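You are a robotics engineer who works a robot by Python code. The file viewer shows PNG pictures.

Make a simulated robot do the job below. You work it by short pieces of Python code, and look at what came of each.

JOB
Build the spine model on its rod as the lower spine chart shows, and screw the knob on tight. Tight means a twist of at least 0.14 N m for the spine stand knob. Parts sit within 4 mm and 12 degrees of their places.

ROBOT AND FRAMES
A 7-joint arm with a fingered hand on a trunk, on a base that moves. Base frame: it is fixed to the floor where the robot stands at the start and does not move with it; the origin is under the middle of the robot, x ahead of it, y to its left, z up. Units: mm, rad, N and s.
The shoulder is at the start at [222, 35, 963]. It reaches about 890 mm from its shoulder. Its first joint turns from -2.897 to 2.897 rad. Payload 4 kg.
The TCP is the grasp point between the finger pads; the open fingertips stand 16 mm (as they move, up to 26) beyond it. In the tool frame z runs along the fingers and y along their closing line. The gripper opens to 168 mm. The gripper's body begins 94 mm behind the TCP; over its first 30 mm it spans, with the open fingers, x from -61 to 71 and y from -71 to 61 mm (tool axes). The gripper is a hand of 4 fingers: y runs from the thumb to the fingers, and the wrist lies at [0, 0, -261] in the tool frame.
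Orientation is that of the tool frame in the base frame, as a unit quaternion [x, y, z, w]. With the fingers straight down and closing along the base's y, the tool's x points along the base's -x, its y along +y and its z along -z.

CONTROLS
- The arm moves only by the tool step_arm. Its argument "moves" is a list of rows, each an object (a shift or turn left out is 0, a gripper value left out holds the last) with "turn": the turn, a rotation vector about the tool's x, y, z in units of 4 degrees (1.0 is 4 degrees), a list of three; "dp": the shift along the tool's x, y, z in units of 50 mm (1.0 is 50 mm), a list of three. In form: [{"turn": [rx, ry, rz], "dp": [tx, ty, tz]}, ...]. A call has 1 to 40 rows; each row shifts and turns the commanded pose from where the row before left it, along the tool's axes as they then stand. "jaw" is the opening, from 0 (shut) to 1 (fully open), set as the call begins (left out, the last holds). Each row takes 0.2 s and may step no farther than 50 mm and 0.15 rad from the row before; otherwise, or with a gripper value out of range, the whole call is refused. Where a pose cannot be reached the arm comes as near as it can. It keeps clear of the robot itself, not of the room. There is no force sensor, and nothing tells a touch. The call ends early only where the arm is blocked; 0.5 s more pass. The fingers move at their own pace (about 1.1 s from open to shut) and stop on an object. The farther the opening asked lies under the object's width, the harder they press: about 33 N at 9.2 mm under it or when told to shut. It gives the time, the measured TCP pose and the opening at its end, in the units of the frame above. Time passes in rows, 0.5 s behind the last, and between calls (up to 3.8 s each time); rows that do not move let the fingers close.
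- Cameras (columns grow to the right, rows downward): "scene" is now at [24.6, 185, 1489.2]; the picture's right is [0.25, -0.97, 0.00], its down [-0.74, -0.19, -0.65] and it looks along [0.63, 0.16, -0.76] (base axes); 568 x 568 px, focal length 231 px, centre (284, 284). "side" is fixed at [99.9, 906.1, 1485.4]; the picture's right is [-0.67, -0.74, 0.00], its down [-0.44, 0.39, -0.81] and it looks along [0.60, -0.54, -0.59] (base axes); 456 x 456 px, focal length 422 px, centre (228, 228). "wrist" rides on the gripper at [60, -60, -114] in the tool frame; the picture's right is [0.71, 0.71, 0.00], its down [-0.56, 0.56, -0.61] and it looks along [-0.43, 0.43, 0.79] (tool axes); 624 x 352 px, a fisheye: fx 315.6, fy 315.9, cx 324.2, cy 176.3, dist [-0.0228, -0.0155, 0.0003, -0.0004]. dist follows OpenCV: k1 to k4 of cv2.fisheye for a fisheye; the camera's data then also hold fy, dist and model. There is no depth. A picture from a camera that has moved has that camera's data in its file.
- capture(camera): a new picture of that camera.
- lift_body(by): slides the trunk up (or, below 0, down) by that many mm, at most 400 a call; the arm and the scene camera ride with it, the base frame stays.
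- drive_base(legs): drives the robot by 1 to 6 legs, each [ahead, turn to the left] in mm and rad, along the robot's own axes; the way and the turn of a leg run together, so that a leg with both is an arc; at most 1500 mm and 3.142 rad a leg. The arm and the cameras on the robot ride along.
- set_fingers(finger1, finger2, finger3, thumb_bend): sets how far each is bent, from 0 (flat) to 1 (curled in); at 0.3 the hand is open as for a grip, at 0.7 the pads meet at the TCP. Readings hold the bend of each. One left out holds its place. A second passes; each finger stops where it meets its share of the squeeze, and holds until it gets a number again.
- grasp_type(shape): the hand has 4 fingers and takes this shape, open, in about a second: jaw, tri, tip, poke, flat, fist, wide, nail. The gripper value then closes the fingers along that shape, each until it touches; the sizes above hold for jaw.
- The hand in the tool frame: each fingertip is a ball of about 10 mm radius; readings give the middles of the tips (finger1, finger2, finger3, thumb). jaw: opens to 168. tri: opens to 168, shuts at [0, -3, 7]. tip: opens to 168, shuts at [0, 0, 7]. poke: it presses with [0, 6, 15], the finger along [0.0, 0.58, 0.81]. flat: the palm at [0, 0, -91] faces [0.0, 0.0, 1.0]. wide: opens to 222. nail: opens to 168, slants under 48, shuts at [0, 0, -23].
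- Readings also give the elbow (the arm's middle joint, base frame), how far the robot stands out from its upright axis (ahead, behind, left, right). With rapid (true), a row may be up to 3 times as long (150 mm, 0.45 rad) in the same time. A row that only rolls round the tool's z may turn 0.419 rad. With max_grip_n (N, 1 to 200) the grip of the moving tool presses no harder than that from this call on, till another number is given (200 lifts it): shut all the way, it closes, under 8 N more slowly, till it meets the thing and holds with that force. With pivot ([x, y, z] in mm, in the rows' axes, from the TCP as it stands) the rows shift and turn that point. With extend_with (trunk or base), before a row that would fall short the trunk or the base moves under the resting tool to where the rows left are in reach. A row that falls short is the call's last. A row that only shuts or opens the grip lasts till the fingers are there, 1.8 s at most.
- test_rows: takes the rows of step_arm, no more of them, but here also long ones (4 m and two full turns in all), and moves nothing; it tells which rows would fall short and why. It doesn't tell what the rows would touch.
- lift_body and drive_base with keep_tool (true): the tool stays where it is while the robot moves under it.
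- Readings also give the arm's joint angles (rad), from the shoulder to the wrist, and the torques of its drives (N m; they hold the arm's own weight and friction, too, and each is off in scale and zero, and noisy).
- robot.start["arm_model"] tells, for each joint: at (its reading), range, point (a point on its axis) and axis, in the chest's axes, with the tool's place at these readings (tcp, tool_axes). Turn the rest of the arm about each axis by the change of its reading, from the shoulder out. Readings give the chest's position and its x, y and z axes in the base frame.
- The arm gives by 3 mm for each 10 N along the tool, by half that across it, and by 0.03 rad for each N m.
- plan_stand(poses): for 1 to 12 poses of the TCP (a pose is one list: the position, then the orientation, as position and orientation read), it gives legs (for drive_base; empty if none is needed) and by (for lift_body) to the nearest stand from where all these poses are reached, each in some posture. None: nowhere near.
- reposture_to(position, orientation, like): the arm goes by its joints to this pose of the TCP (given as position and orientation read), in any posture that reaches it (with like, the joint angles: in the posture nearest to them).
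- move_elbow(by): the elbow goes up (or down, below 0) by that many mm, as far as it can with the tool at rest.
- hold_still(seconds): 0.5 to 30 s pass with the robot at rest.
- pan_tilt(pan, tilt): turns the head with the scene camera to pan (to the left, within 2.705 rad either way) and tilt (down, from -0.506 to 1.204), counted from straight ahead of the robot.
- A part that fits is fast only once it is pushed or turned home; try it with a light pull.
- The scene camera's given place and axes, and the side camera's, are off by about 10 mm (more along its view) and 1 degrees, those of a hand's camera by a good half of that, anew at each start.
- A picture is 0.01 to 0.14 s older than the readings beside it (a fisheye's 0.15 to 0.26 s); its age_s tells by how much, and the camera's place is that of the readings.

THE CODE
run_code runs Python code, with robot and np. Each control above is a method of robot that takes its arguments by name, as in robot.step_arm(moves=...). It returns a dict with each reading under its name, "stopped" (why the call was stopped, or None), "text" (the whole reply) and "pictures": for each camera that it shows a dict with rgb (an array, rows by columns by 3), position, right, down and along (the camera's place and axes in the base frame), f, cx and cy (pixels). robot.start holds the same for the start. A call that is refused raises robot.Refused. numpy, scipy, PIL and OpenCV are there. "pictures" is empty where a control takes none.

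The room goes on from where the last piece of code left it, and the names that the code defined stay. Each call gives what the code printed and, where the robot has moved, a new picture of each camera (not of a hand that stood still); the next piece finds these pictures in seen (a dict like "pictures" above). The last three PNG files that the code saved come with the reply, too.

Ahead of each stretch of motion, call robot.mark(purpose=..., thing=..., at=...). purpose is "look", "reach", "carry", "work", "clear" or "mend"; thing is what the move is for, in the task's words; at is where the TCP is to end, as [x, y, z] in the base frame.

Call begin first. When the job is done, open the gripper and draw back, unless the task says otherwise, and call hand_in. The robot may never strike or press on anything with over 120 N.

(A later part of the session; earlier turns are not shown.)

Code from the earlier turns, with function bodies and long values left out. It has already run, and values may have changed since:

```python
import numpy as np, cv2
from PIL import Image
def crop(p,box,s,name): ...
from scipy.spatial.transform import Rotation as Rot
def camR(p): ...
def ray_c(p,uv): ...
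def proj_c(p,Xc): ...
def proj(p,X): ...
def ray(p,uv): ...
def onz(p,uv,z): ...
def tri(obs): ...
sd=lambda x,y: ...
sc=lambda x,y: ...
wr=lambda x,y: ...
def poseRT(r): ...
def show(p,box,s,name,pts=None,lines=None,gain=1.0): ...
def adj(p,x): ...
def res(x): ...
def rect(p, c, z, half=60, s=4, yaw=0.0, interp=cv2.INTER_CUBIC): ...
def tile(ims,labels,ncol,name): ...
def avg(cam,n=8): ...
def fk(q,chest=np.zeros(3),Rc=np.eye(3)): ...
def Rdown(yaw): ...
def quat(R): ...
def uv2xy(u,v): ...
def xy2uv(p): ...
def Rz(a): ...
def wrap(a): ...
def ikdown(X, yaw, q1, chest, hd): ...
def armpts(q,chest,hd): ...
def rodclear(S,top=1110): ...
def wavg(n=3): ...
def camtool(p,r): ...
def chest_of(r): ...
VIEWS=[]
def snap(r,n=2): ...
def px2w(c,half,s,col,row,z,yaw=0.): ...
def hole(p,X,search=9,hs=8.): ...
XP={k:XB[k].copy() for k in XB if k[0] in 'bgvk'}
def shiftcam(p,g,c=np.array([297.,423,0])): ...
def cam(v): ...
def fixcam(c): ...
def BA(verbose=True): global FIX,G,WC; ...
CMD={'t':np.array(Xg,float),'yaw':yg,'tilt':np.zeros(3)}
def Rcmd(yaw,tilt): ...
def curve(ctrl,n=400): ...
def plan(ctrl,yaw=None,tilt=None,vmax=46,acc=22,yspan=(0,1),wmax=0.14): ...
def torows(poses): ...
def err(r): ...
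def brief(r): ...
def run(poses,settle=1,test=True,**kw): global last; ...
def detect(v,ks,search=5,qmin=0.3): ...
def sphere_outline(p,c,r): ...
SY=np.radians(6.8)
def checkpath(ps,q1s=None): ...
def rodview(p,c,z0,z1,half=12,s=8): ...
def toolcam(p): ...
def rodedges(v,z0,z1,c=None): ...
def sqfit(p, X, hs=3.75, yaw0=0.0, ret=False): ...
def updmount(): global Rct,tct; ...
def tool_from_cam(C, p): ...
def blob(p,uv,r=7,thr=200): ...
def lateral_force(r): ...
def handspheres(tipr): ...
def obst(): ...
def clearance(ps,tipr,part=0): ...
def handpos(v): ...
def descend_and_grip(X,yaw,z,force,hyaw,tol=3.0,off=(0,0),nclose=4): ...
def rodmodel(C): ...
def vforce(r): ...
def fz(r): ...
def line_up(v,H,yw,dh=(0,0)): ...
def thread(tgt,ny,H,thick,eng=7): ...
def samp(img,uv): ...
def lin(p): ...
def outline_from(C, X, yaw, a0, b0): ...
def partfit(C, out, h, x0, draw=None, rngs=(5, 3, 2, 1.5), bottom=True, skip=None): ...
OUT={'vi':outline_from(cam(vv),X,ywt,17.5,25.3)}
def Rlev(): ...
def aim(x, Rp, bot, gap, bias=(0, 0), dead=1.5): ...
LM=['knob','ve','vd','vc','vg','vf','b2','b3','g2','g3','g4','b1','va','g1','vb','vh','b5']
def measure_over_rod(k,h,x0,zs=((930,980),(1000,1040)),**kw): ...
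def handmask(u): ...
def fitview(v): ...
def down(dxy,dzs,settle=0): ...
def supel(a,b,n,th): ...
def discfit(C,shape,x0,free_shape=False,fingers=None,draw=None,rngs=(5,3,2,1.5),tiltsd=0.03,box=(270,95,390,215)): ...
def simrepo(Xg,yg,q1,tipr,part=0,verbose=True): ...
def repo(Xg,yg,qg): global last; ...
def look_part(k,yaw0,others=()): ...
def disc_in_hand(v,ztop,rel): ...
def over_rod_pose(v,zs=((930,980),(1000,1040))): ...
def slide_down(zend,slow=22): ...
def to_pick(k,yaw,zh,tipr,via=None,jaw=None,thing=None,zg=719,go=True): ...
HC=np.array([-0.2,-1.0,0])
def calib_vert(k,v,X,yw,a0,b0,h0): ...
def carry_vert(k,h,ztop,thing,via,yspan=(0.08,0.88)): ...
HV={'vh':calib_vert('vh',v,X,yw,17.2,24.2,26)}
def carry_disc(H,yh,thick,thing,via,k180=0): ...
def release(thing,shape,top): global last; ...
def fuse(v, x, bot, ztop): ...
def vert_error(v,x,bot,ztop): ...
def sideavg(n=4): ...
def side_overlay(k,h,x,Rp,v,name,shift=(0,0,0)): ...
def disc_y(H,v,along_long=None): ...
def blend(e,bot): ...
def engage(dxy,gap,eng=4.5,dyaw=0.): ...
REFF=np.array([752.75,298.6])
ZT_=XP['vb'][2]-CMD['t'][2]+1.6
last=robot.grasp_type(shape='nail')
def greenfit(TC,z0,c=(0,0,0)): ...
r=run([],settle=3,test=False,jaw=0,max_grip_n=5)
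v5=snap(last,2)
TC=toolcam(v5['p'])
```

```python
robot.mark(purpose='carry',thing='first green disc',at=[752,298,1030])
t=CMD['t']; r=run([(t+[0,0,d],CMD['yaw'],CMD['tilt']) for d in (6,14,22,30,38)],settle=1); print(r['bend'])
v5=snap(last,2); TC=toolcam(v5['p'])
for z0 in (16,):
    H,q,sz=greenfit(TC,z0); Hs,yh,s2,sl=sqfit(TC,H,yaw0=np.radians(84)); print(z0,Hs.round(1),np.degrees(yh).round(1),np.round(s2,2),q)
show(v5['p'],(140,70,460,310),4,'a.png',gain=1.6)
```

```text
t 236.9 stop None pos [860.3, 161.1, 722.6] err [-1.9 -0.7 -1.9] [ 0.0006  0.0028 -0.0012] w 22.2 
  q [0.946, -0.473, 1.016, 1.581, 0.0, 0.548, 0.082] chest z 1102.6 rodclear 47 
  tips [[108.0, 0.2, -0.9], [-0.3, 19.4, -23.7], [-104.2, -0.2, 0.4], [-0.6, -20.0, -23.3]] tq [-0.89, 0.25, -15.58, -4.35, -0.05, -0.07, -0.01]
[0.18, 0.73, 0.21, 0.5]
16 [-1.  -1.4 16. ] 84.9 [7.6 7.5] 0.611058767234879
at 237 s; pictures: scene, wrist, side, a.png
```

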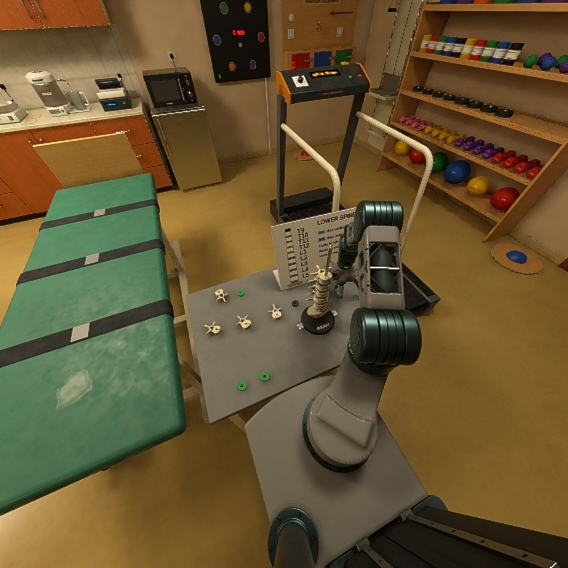

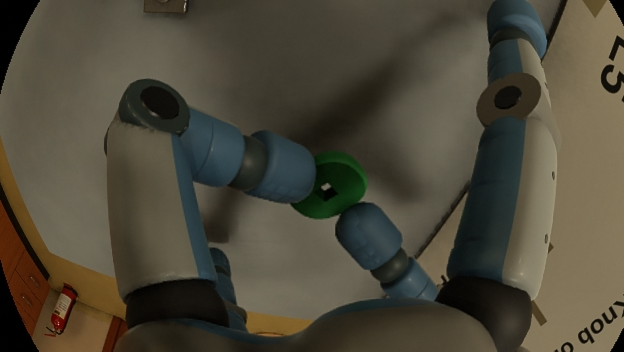

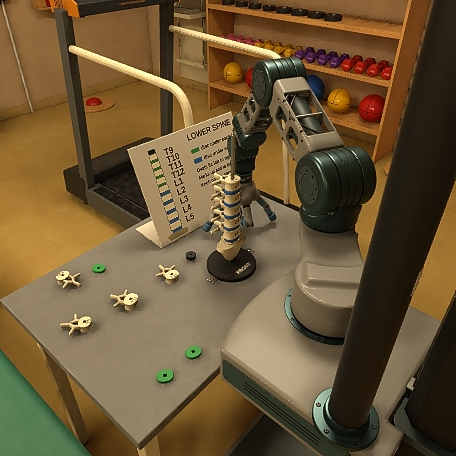

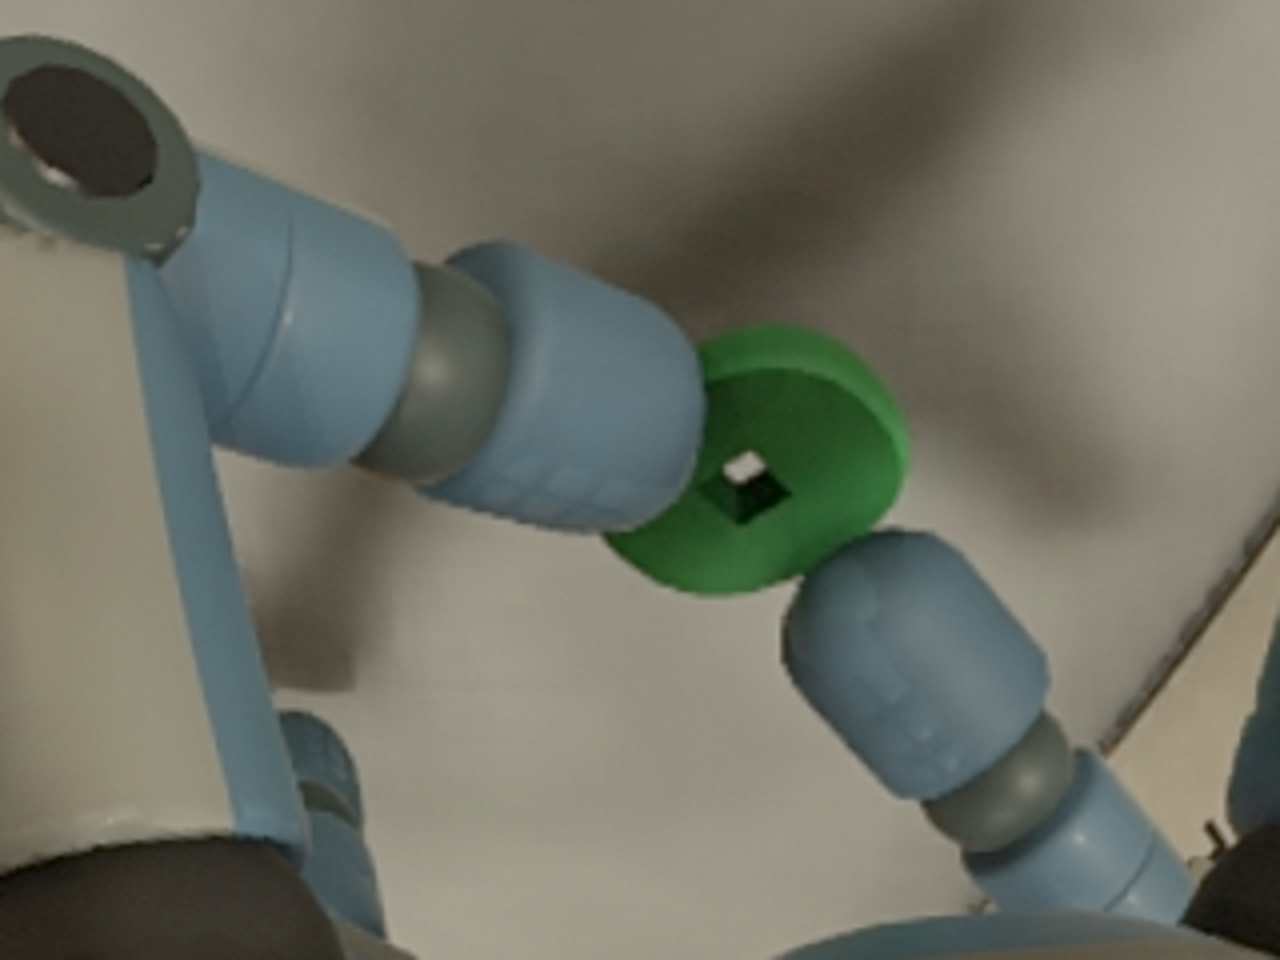

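```python
GT=6.5
def green_in_hand(v,z0,yh0):
    TC=toolcam(v['p']); H,uv,q,sz=hole(TC,np.array([0,0,z0]),search=8); H,yh,sz,sl=sqfit(TC,H,yaw0=yh0)
    tp=np.array(v['r']['fingertips']); fy=(tp[1,1]+tp[3,1])/2-1.3; c=TC['position']
    # depth along the ray from the fingers' middle, the hole's size and the grasp height
    A=np.array([(H-c)[1]/0.6,np.mean(sz)/0.12,(H-c)[2]/1.0]); b=np.array([(fy-H[1])/0.6,(7.5-np.mean(sz))/0.12,(z0-H[2])/1.0]); l=A@b/(A@A)
    H2=H+l*(H-c); print('green in hand',H.round(2),'->',H2.round(2),'yaw',np.degrees(yh).round(1),np.round(sz,2),'fingers',round(fy,2),'q',round(q,2)); return H2,yh
def carry_green(H,yh,thing,via,k180=0,yspan=(0.25,0.88),zs=((1010,1035),(1035,1060))):
    ny=SY+k180*np.pi-yh; hov=XP['tip']+[0,0,6]-Rz(ny)@(H-[0,0,GT])
    ps=plan(via+[[hov[0],hov[1],1170],hov],yaw=ny,yspan=yspan,acc=16)
    c=clearance(ps[:-4],(105,30,105,30)); print(len(ps),c,'yaw',np.degrees(ny).round(1))
    if min(c)<12: raise RuntimeError('too close')
    robot.mark(purpose='carry',thing=thing,at=[752,298,1036])
    run(ps,settle=2)
    v=snap(last,3); Rw,tw=over_rod_pose(v,zs=zs); H,yh=green_in_hand(v,H[2],yh)
    e=Rw@(H-[0,0,GT])+tw-XP['tip']; ye=wrap(2*(np.arctan2(Rw[1,0],Rw[0,0])+yh-SY))/2
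    print('hand-cmd',(tw-CMD['t']).round(1),'mouth-tip',e.round(2),'yaw err',np.degrees(ye).round(1))
    show(v['p'],(270,120,390,250),7,'a.png',gain=1.4)
    return v,H,yh,e,ye
v6=snap(last,2); H,yh=green_in_hand(v6,16.2,np.radians(85))
assert abs(H[0]+1)<1.5 and abs(H[1]+1.4)<1.5
t=CMD['t']
v,H,yh,e,ye=carry_green(H,yh,'first green disc',[[t[0],t[1],900],[855,168,1110],[815,220,1175]])
c=blend(e,H-[0,0,GT])
```

```text
green in hand [-1.16 -1.55 16.2 ] -> [-1.22 -1.61 16.3 ] yaw 85.1 [7.6  7.46] fingers -1.6 q 0.6
16 [21, 21, 20, 20, 24, 54, 53, 56, 78, 81, 77, 72] yaw -78.3
t 240.7 stop None pos [753.4, 296.9, 1102.3] err [-0.2 -0.2 -1.1] [-0.0047  0.0038  0.0002] w 21.9 
  q [0.929, -0.771, -0.147, 1.859, 0.017, 1.431, -0.258] chest z 1102.9 rodclear 133 
  tips [[102.1, 0.2, 2.5], [-0.3, 19.4, -23.7], [-101.1, -0.1, 2.7], [-0.6, -20.0, -23.3]] tq [-0.26, 0.56, -6.63, -6.77, -0.05, -0.02, 0.03]
knob [-0.9 -1.6] 0.72 6.0 | 
view fit [ 0.0001  0.0011  0.0003  1.2584 -0.0228 -0.0298] cost 1.7 n 10
green in hand [-1.02 -1.54 16.3 ] -> [-0.74 -1.26 15.84] yaw 85.4 [7.43 7.08] fingers -1.6 q 0.71
hand-cmd [-0.5 -1.  -0.5] mouth-tip [ 0.01 -1.41  5.07] yaw err 0.2
open-loop [-0.51 -1.08] view [ 0.01 -1.41] -> [-0.31 -1.21]
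at 241 s; pictures: scene, wrist, side, a.png
```

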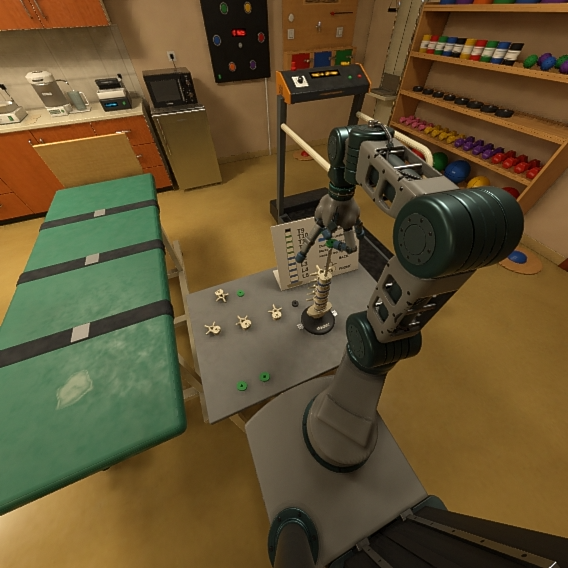

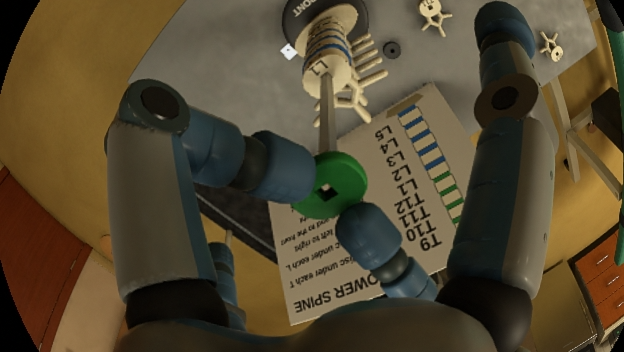

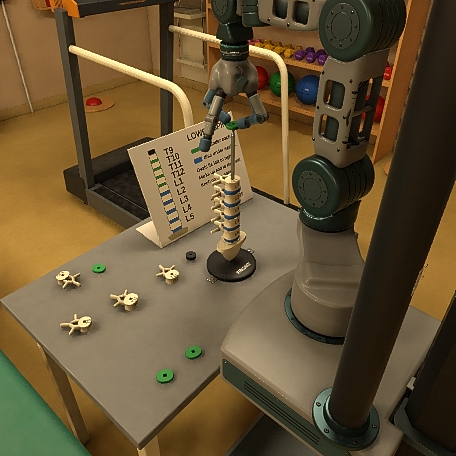

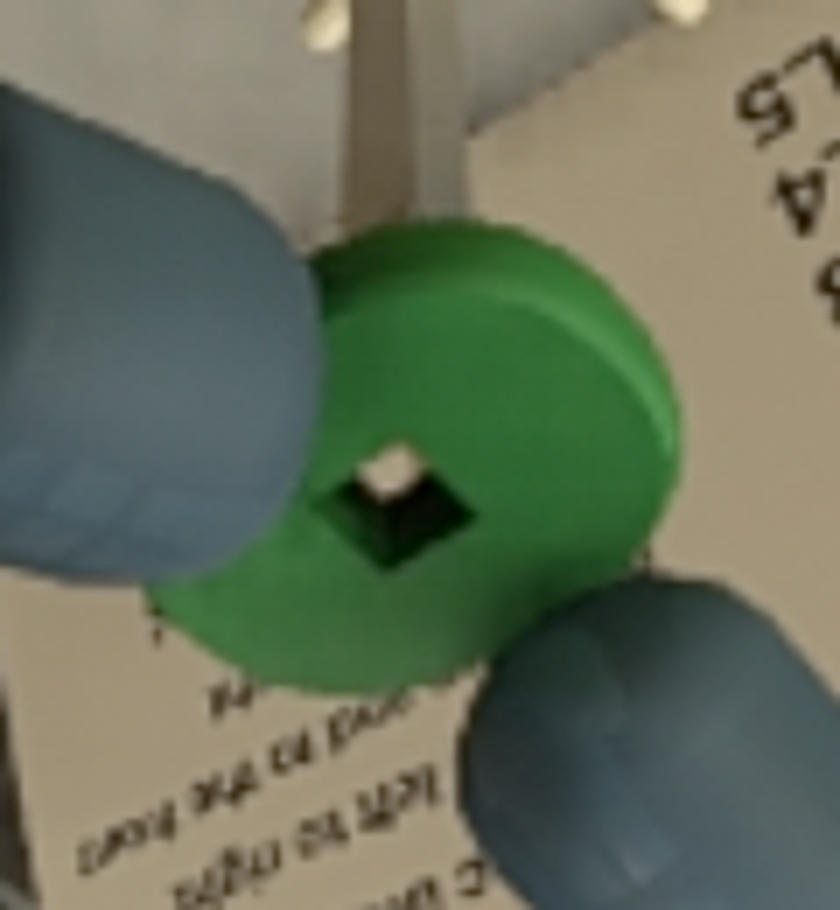

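```python
C=cam(v)
for m in LM: print(m,proj(C,XP[m])[0].round(1))
detect(v,['ve','va','g1'],search=4,qmin=0.4); fitview(v); Rw,tw=handpos(v)
Hg=np.array([-1.15,-1.55,16.25]); e=Rw@(Hg-[0,0,GT])+tw-XP['tip']; print((tw-CMD['t']).round(2),e.round(2)); c=blend(e,Hg-[0,0,GT])
S=sideavg(); th=np.linspace(0,2*np.pi,60); L=[]
for z in (0,-GT): L.append(proj(S,(np.c_[14.4*np.cos(th),17.3*np.sin(th),0*th+z]@Rz(yh).T+Hg)@Rw.T+tw))
L.append(proj(S,[[*XP['tip'][:2],z] for z in (1000,1107)]))
Image.fromarray(np.hstack([np.array(show(S,(212,100,252,150),16,None,lines=L)),np.array(show(S,(212,100,252,150),16,None))])).save('b.png')
```

```text
knob [392.1  50.6]
ve [429.7   7. ]
vd [490.3 -25. ]
vc [537.9 -38. ]
g2 [ 443.8 -141.2]
g3 [ 407.7 -127.4]
va [556.3  53.1]
g1 [518.1  58.2]
ve [0.2 0.1] 0.68 7.1 | va [1.3 1. ] 0.69 6.9 | REJ g1 [-0.2 -6.8] 0.03 7.0 | 
view fit [ 0.0001  0.0009 -0.0006  1.3466 -0.1333  0.1381] cost 2.8 n 14
[-0.43 -0.99 -0.68] [-0.32 -1.02  5.28]
open-loop [-0.88 -0.73] view [-0.32 -1.02] -> [-0.66 -0.84]
Traceback (most recent call last):
  File "code107", line 6, in <module>
    S=sideavg(); th=np.linspace(0,2*np.pi,60); L=[]
  File "code68", line 3, in sideavg
    ims=[robot.capture(camera='side')['pictures']['side']['rgb'] for _ in range(n)]; return dict(fixcam('side'),rgb=np.mean(ims,0).round().astype(np.uint8))
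                                                                                                 ~~~~~~^^^^^^^^
  File "code16", line 9, in fixcam
    def fixcam(c): return shiftcam(adj(P[c],FIX[['side','scene'].index(c)]),G)
                                       ~^^^
TypeError: list indices must be integers or slices, not str
at 241 s; pictures: none, as the robot has not moved
```

```python
P=robot.start['pictures']
def green_overlay(Hg,yh,v,name='b.png'):
    Rw,tw=handpos(v); S=sideavg(); th=np.linspace(0,2*np.pi,60); L=[]
    for z in (0,-GT): L.append(proj(S,(np.c_[14.4*np.cos(th),17.3*np.sin(th),0*th+z]@Rz(yh).T+Hg)@Rw.T+tw))
    L.append(proj(S,[[*XP['tip'][:2],z] for z in (1000,1107)]))
    Image.fromarray(np.hstack([np.array(show(S,(212,100,252,150),16,None,lines=L)),np.array(show(S,(212,100,252,150),16,None))])).save(name)
green_overlay(Hg,yh,v)
```

```text
at 241 s; pictures: b.png
```

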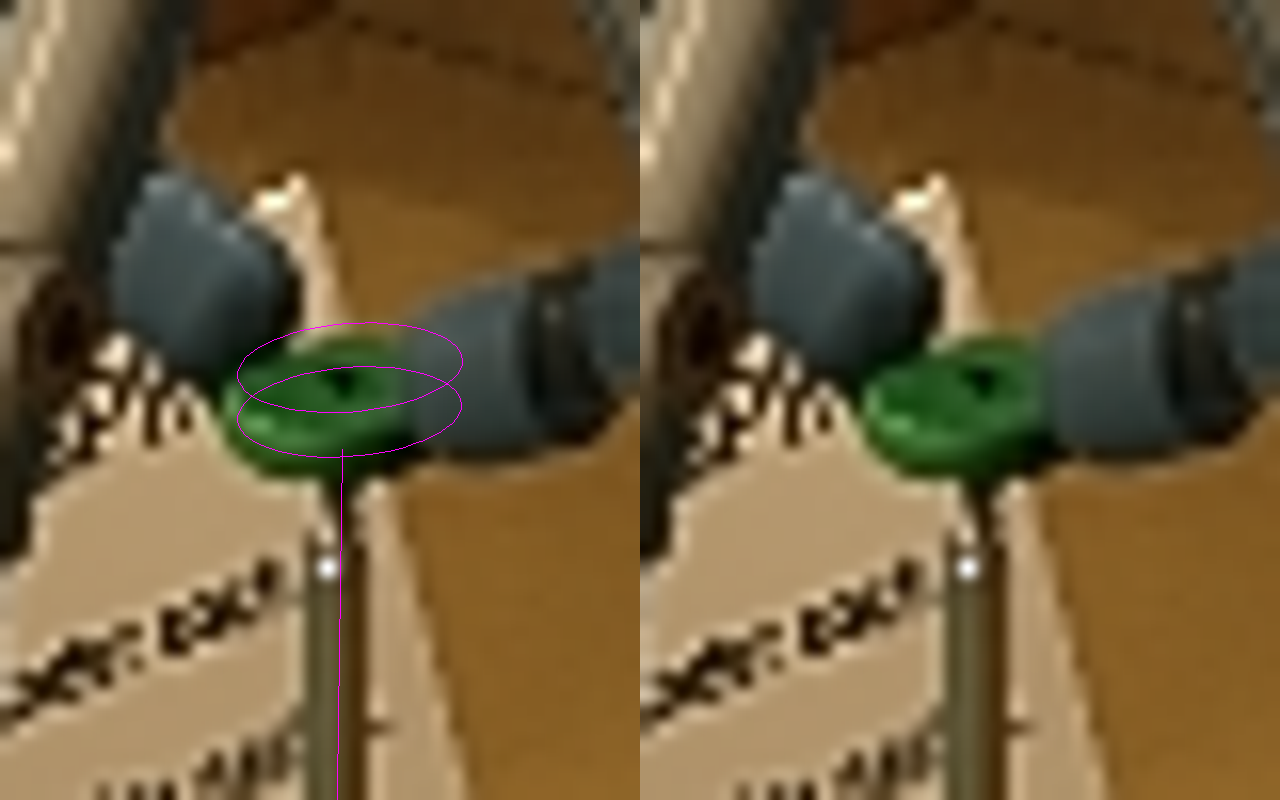

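```python
ok=engage(np.array([0.4,0.5]),5.0,8); print(ok)
v7=snap(last,2); H7,yh7=green_in_hand(v7,16.2,yh); show(v7['p'],(270,120,390,250),7,'a.png',gain=1.4)
```

```text
t 242.2 stop None pos [753.0, 297.4, 1089.5] err [-1.  -0.2 -0.9] [-0.0047  0.0038  0.0002] w 21.9 
  q [0.934, -0.775, -0.143, 1.904, 0.014, 1.386, -0.255] chest z 1102.9 rodclear 119 
  tips [[102.1, 0.2, 2.5], [-0.2, 19.0, -24.1], [-101.1, -0.1, 2.7], [-0.6, -20.0, -23.3]] tq [0.08, 0.23, -7.0, -6.36, 0.01, -0.17, 0.03]
side [-0.2  0.5] up 0.2
True
green in hand [-2.51 -1.83 16.2 ] -> [-2.   -1.31 15.35] yaw 84.0 [7.64 6.54] fingers -1.8 q 0.4
at 242 s; pictures: scene, wrist, side, a.png
```

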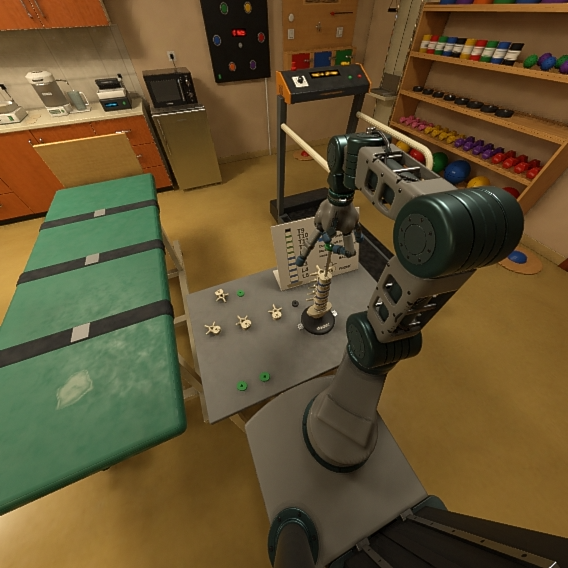

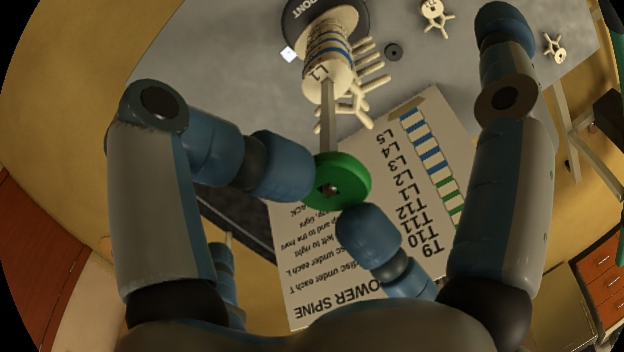

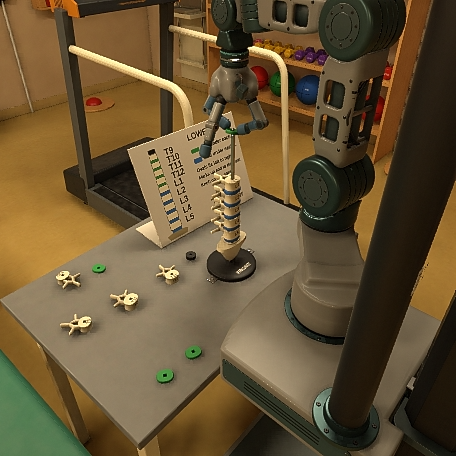

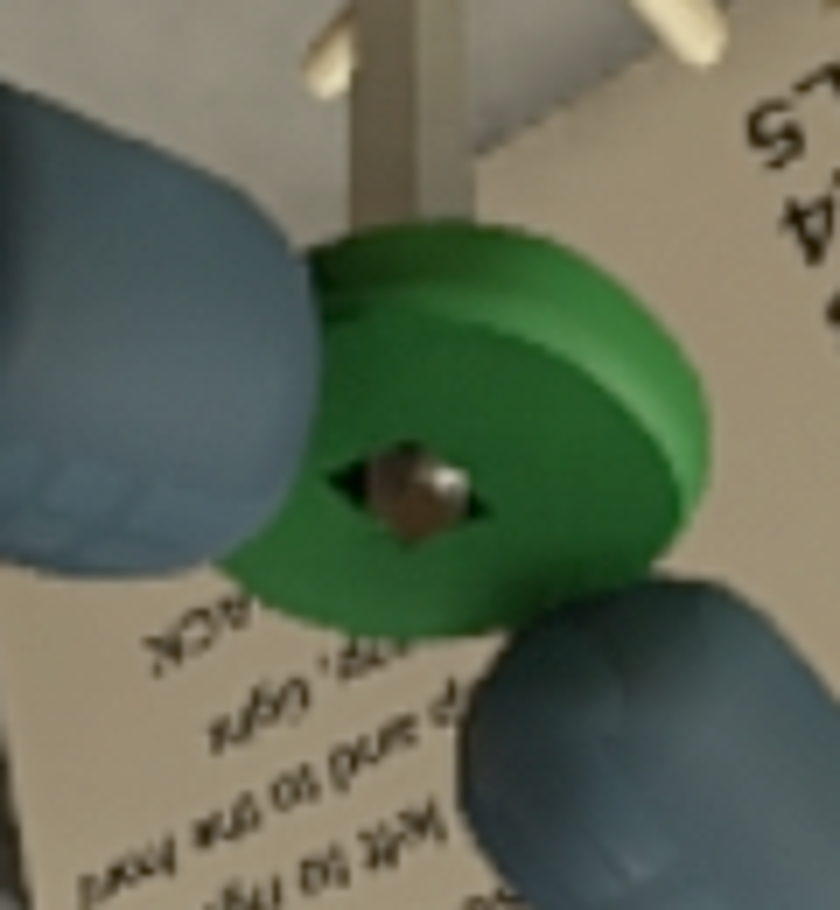

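```python
TC=toolcam(v7['p']); th=np.radians(np.arange(0,360,3.)); rr=1/((np.abs(np.cos(th))/14.4)**2.3+(np.abs(np.sin(th))/17.3)**2.3)**(1/2.3); OG=np.c_[rr*np.cos(th),rr*np.sin(th)]
def discpose(TC,x0,draw=None):
    I=lin(TC); gr=I[...,1]/(I[...,0]+I[...,2]+0.02)
    m=(gr>0.9).astype(np.float32); return m
for z in (12,14,16,18):
    d=ray(TC,np.array([329.1,189.8]))[0]; print(z,(TC['position']+d*(z-TC['position'][2])/d[2]).round(2))
Rw,tw=over_rod_pose(v7,zs=((1010,1035),(1035,1060))); print('rod in hand frame',(Rw.T@(XP['tip']-tw)).round(2))
ims=[]
for tl in (10,16,22):
    R_=Rot.from_rotvec([0,np.radians(tl),0]).as_matrix()@Rz(yh); H_=hole(TC,np.array([-2,-1.5,16.2]))[0]; H_=np.array([-2.3,-1.7,16.2])
    L=[proj(TC,np.c_[np.r_[OG,OG[:1]],np.full(121,z)]@R_.T+H_) for z in (0,-GT)]+[proj(TC,np.array([[1,1,0],[1,-1,0],[-1,-1,0],[-1,1,0],[1,1,0]])*3.75@R_.T+H_)]
    ims.append(np.array(show(v7['p'],(290,140,380,225),5,None,lines=L,gain=1.4)))
Image.fromarray(np.hstack(ims)).save('a.png')
S=sideavg(); show(S,(212,105,252,155),16,'b.png')
```

```text
12 [-0.51  1.03 12.  ]
14 [-1.69 -0.21 14.  ]
16 [-2.86 -1.44 16.  ]
18 [-4.04 -2.68 18.  ]
knob [-0.8 -0.7] 0.72 6.2 | 
view fit [-0.0003  0.0007  0.0002  0.5656  0.0835  0.0077] cost 0.6 n 10
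rod in hand frame [-2.59 -0.9  17.43]
at 242 s; pictures: a.png, b.png
```

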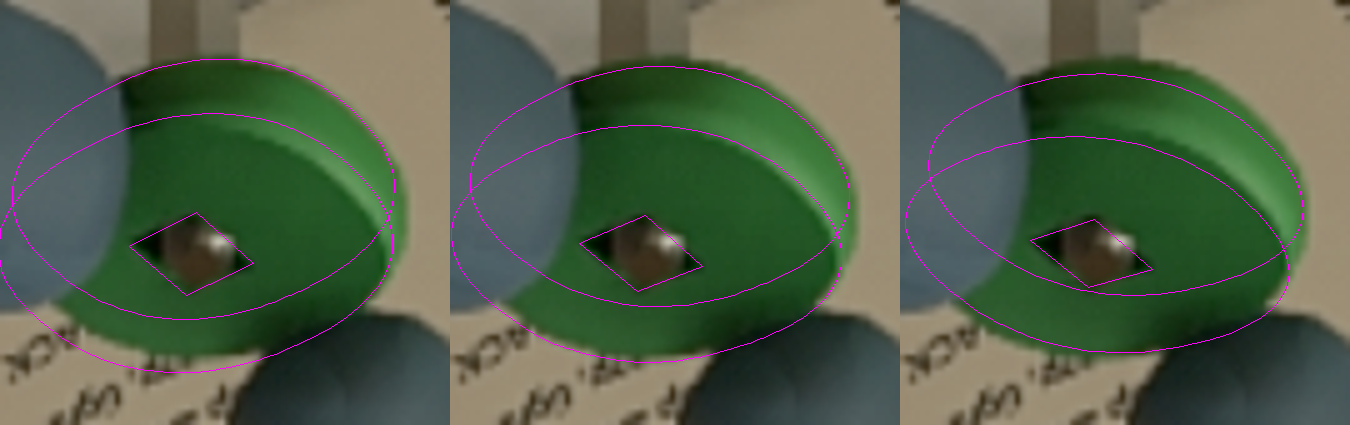

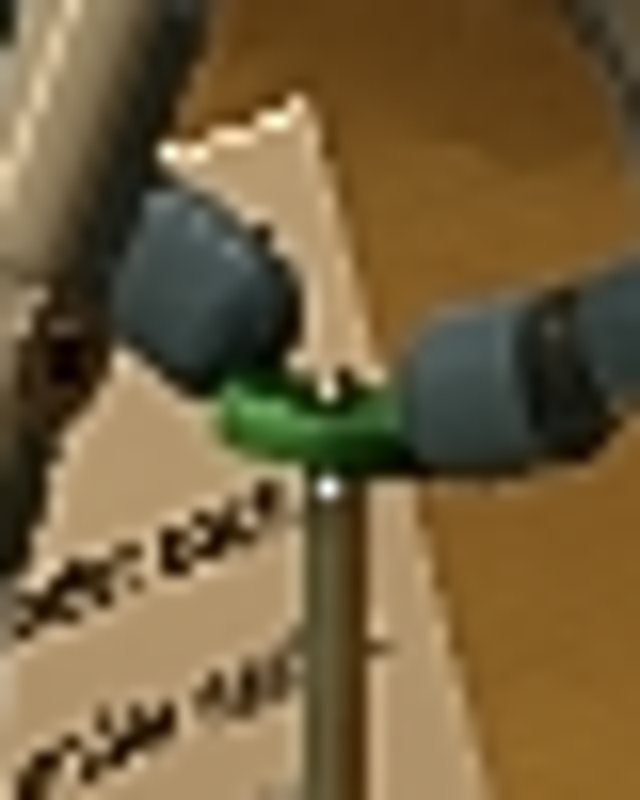

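```python
r=down((0.25,0.8),list(np.arange(1,16.1,1.5)),settle=1)
v7=snap(last,2); show(v7['p'],(270,120,390,270),6,'a.png',gain=1.4); show(sideavg(),(212,110,252,160),16,'b.png')
```

```text
t 244.7 stop None pos [754.0, 297.7, 1073.6] err [-0.3 -0.7 -0.8] [-0.0047  0.0038  0.0002] w 21.7 
  q [0.935, -0.78, -0.136, 1.951, 0.009, 1.332, -0.248] chest z 1102.9 rodclear 103 
  tips [[102.1, 0.2, 2.5], [1.1, 18.0, -25.0], [-101.1, -0.1, 2.7], [-0.6, -20.0, -23.3]] tq [-0.24, 0.2, -7.01, -6.35, 0.03, -0.13, -0.02]
side [-0.1  0.4] up 0.4
at 245 s; pictures: scene, wrist, side, a.png, b.png
```

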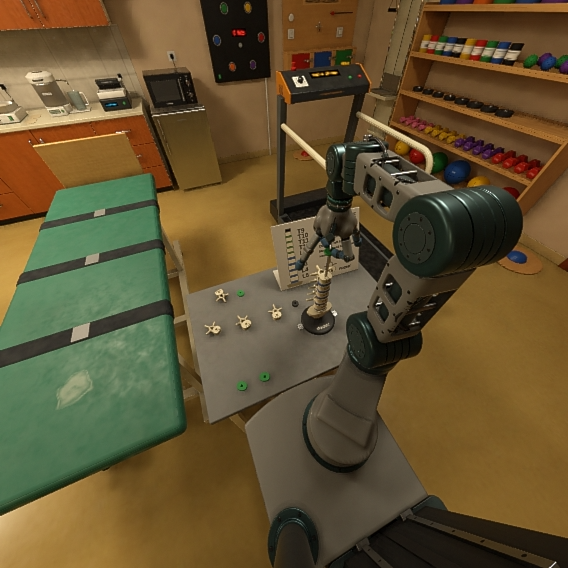

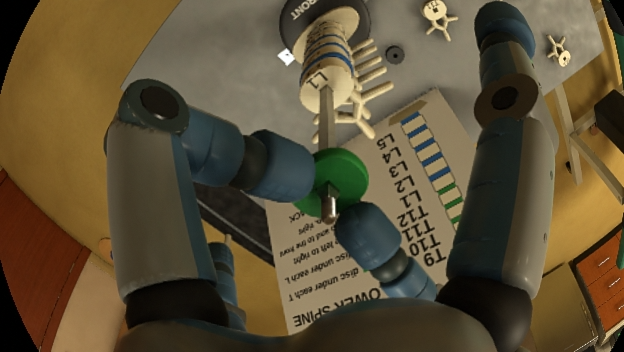

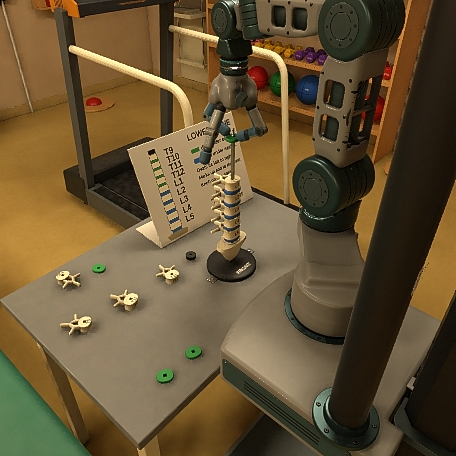

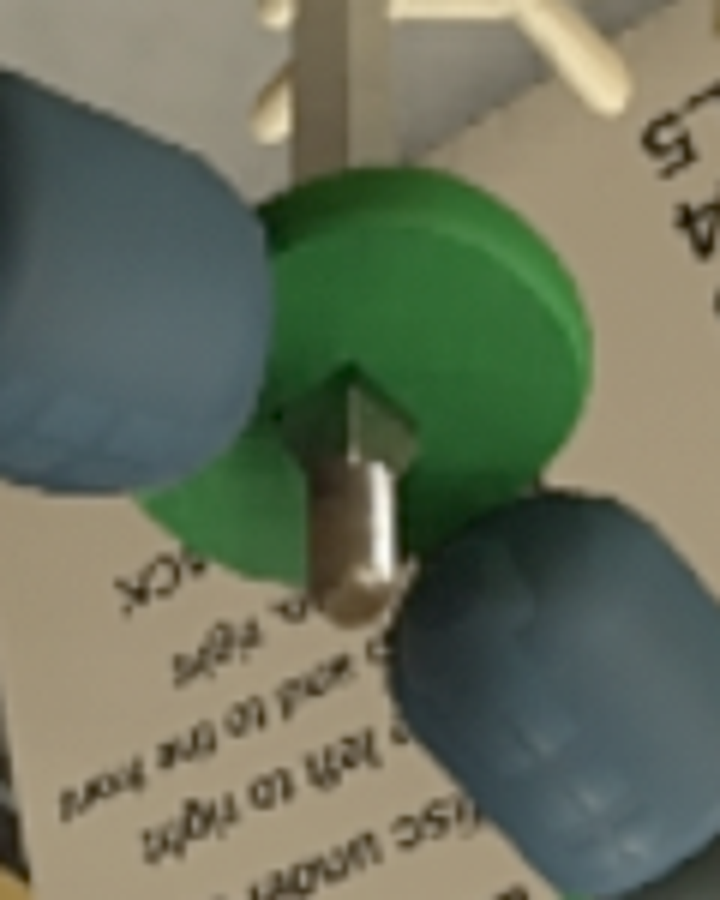

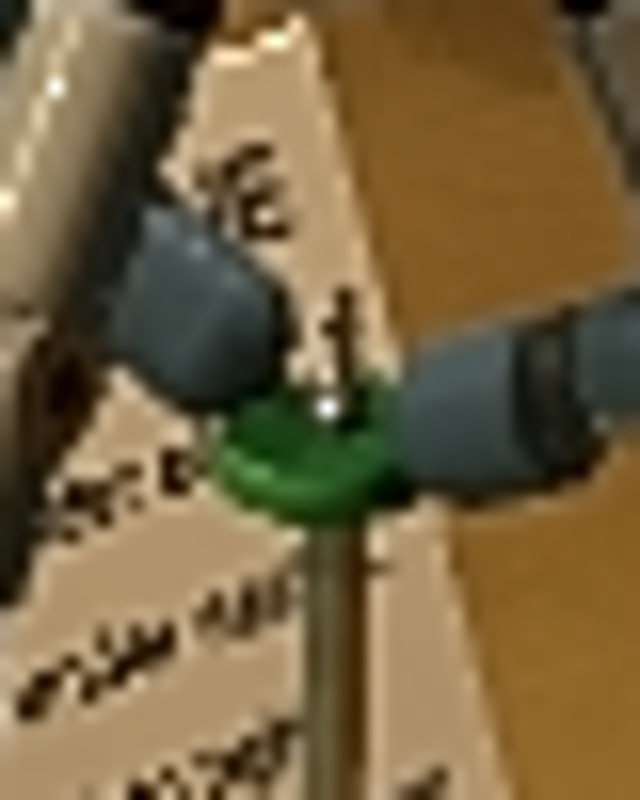

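```python
TC=toolcam(v7['p']); d=ray(TC,np.array([327.8,217.8]))[0]
for z in (28,30,32): print(z,(TC['position']+d*(z-TC['position'][2])/d[2]).round(2))
print('cmd',CMD['t'],'REFF in hand',(Rlev().T@np.r_[REFF-CMD['t'][:2],0]).round(2))
r=run(plan([[*CMD['t'][:2],1036]],vmax=12,acc=6),settle=0); print('side',lateral_force(r),'up',fz(r))
assert fz(r)<5
release('first green disc','tip',984.)
LM.remove('vd')
r=to_pick('vd',np.radians(28),772,(124,44,124,44),jaw=66/168,thing='vertebra T12',zg=719)
v,X,yw,bias=look_part('vd',np.radians(28),others=('ve','vc','g1','va'))
```

```text
28 [ 0.97  1.33 28.  ]
30 [-0.44 -0.13 30.  ]
32 [-1.86 -1.59 32.  ]
cmd [ 754.26652438  298.35916607 1074.43026008] REFF in hand [-0.54 -1.44  0.  ]
t 246.2 stop None pos [753.4, 297.6, 1034.8] err [-0.9 -0.8 -1.2] [-0.0034  0.0053  0.0002] w 21.2 
  q [0.941, -0.785, -0.103, 2.053, 0.005, 1.197, -0.244] chest z 1103.0 rodclear 65 
  tips [[102.1, 0.2, 2.5], [0.4, 19.3, -24.2], [-101.1, -0.1, 2.7], [-0.6, -20.0, -23.3]] tq [-0.98, 0.72, -7.3, -7.06, 0.06, -0.72, -0.04]
side [-2.3  0.5] up 0.3
19 [23, 24, 24, 34, 57, 71, 81, 97, 108, 122, 140, 135, 134, 141, 135, 127, 128, 128, 128]
t 251.5 stop None pos [806.6, 588.7, 769.5] err [ 0.2 -0.  -2.5] [ 0.0019  0.0005 -0.006 ] w 67.3 
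  q [0.595, -1.133, 0.796, 1.833, -0.002, 0.513, -1.396] chest z 1105.5 rodclear 159 
  tips [[123.9, -0.5, -13.2], [0.0, 43.2, 6.4], [-124.2, -0.5, -13.0], [-0.6, -41.7, 5.6]] tq [-0.97, 0.12, -14.26, -4.26, 0.04, -0.18, 0.03]
vd [0.7 0.4] 0.68 7.5 | 
ve fail | vc [0.8 0.2] 0.73 7.5 | REJ g1 [-4.   5.3] 0.03 6.6 | REJ va [-10.7   5.4] 0.02 7.7 | 
vd seen at [807.  589.2 719.6] yaw 28.8 [7.48 7.66] [-0.006  0.017 -0.006 -0.005] off map 0.8
view fit [ 0.0002  0.0007 -0.0001  0.3962 -0.3933 -0.3126] cost 0.8 n 10
hand-cmd [-0.3 -0.9 -1.9] part [806.4 588.8 719.6]
at 252 s; pictures: scene, wrist, side, a.png
```

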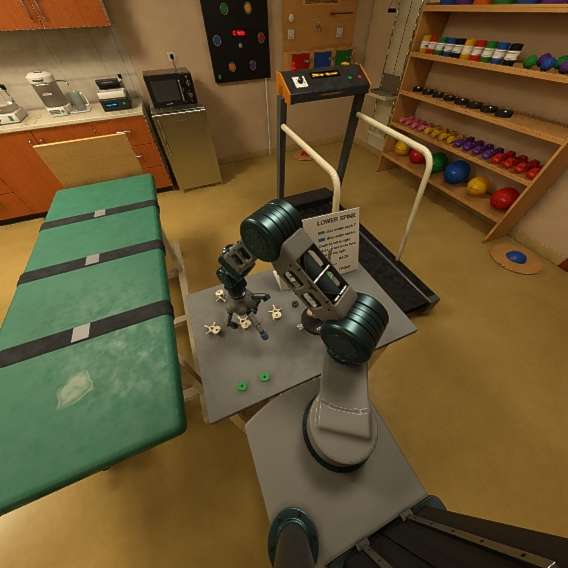

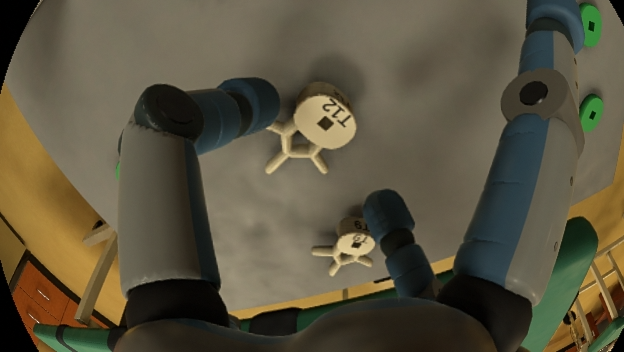

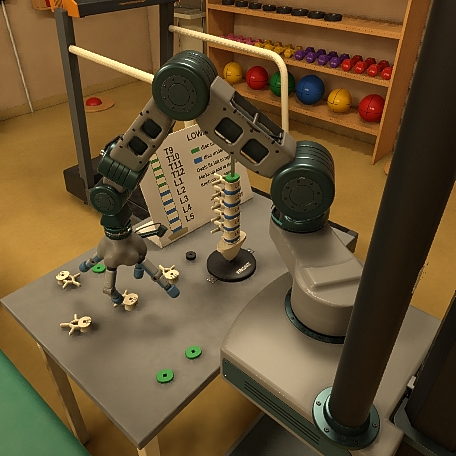

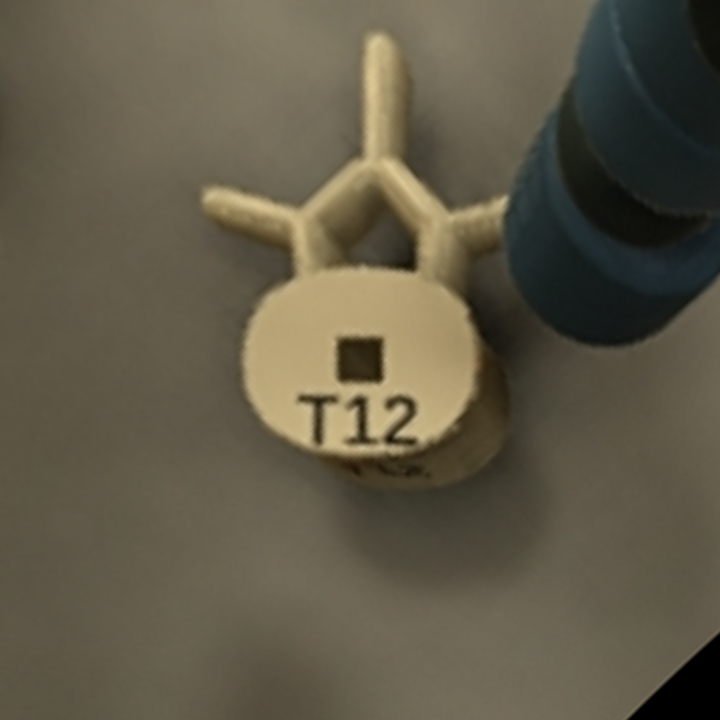

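```python
for g in ('g2','g3'):
    Xg_,yg_,sz_,_=sqfit(cam(v),hole(cam(v),XP[g],search=6)[0],yaw0=np.radians(-25)); print(g,Xg_.round(1),np.degrees(yg_).round(1),np.round(sz_,1))
def pick_vert(k,v,X,yw,bias,a0,b0,h0,z,thing,via,zs):
    global ZT_
    hc=calib_vert(k,v,X,yw,a0,b0,h0); HV[k]=0.5*(hc+h0)
    v3=descend_and_grip(X,yw,z,12,0,off=-(0.7*bias+Rz(yw)@HC)[:2]); ZT_=XP[k][2]-z+1.6
    v2=VIEWS[-2]; O1=OUT[k]; Xc=hole(cam(v2),X,search=9)[0]; O2=outline_from(cam(v2),Xc,yw,a0,b0); OUTS[k]=(O1,O2); OUT[k]=0.5*(O1+O2)
    TC=toolcam(v3['p']); X0=hole(TC,np.array([0,0,ZT_]))[0]
    x,Rp,bot=partfit(TC,OUT[k],HV[k],[*X0,0,0.02,0]); t=CMD['t']; bf=fuse(v3,x,bot,ZT_)
    ny=SY-x[5]; hov=XP['tip']+[0,0,6]-Rz(ny)@bf+[0.9,0.7,0]
    ps=plan([[t[0],t[1],880]]+via+[[hov[0],hov[1],1195],hov],yaw=ny,yspan=(0.08,0.88),acc=18)
    c=clearance(ps[:-4],(100,30,100,30),part=1); print(len(ps),c)
    if min(c)<12: raise RuntimeError('too close')
    robot.mark(purpose='carry',thing=thing,at=[752,298,1040])
    run(ps,settle=2)
    return measure_over_rod(k,HV[k],x,zs=zs,draw='a.png')
OUTS={}
v,x,Rp,bot,bias,e=pick_vert('vd',v,X,yw,bias,15.8,19.4,22.0,719.5,'vertebra T12',[[800,560,1120],[765,380,1205]],((1015,1035),(1035,1055)))
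bf=fuse(v,x,bot,ZT_); e=vert_error(v,x,bot,ZT_); c=blend(e,bf)
Rw,tw=handpos(v); side_overlay('vd',HV['vd'],x,Rp,v,'b.png',shift=Rw@(bf-bot))
```

```text
g2 [579.2 645.7 705.4] -26.4 [7.4 7.5]
g3 [587.4 563.2 705.4] -14.0 [7.4 7.5]
outline back 15.5 front 16.0 half-width 19.5, med res 0.14
height 22.6 [ 0.036  0.014 -0.006]
t 253.0 stop None pos [806.8, 590.6, 717.9] err [ 0.5  0.2 -1.6] [ 0.0019  0.0005 -0.0027] w 67.3 
  q [0.565, -1.101, 0.956, 1.778, -0.003, 0.408, -1.415] chest z 1105.5 rodclear 151 
  tips [[123.9, -0.5, -13.2], [0.0, 43.2, 6.4], [-124.2, -0.5, -13.0], [-0.6, -41.7, 5.6]] tq [-0.92, 0.07, -14.76, -3.57, 0.08, -0.17, 0.02]
before closing: part [0.6 1.6] 0.71 7.6
t 255.8 stop None pos [806.7, 590.7, 717.9] err [ 0.4  0.3 -1.6] [ 0.0019  0.0005 -0.0027] w 39.6 
  q [0.565, -1.101, 0.956, 1.778, -0.003, 0.408, -1.415] chest z 1105.5 rodclear 151 
  tips [[100.6, 0.1, 3.2], [-0.4, 27.2, 5.8], [-106.0, 0.0, 1.3], [0.1, -26.0, 4.8]] tq [-0.66, 0.17, -14.96, -3.47, 0.02, -0.09, -0.01]
outline back 15.5 front 15.6 half-width 19.5, med res 0.16
top [1.81 1.23 2.62] bottom [  0.53   0.73 -19.64] rot deg [-1.4  3.3 -2. ] med res 0.2 n 166 bottom res -0.07
depth: y 0.98 vs fingers -0.70, z 2.6 vs grasp 1.7 -> scale -0.0094
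18 [130, 129, 129, 127, 128, 137, 156, 158, 158, 160, 142, 125, 105, 85]
t 259.9 stop None pos [751.8, 296.0, 1129.3] err [-1.  -2.5 -2.3] [-0.0002  0.002   0.0004] w 38.3 
  q [1.021, -0.894, -0.106, 1.726, -0.002, 1.524, -1.733] chest z 1103.5 rodclear 160 
  tips [[96.8, 0.0, 5.2], [-0.4, 27.2, 5.8], [-109.0, 0.1, 0.8], [-0.3, -27.2, 6.3]] tq [-0.7, -0.2, -7.78, -6.69, 0.08, -0.13, -0.06]
REJ knob [4.5 6.9] -0.02 9.8 | 
view fit [ 0.      0.0008  0.0002  1.2182 -0.0098 -0.0072] cost 1.5 n 8
top [2.33 0.11 2.5 ] bottom [  1.04   0.01 -19.76] rot deg [-0.3  3.3 -2.3] med res 0.2 n 164 bottom res 0.0
hand-cmd [-0.7 -1.5 -2.2] mouth-tip [ 1.23 -0.73  2.35] part rot [-0.4  3.4 -0.4]
depth: y 0.06 vs fingers -1.30, z 2.5 vs grasp 1.7 -> scale -0.0074
depth: y 0.06 vs fingers -1.30, z 2.5 vs grasp 1.7 -> scale -0.0074
fused mouth-tip [ 0.84 -1.47  3.36]
open-loop [ 0.66 -0.45] view [ 0.84 -1.47] -> [ 0.73 -0.86]
at 260 s; pictures: scene, wrist, side, a.png, b.png
```

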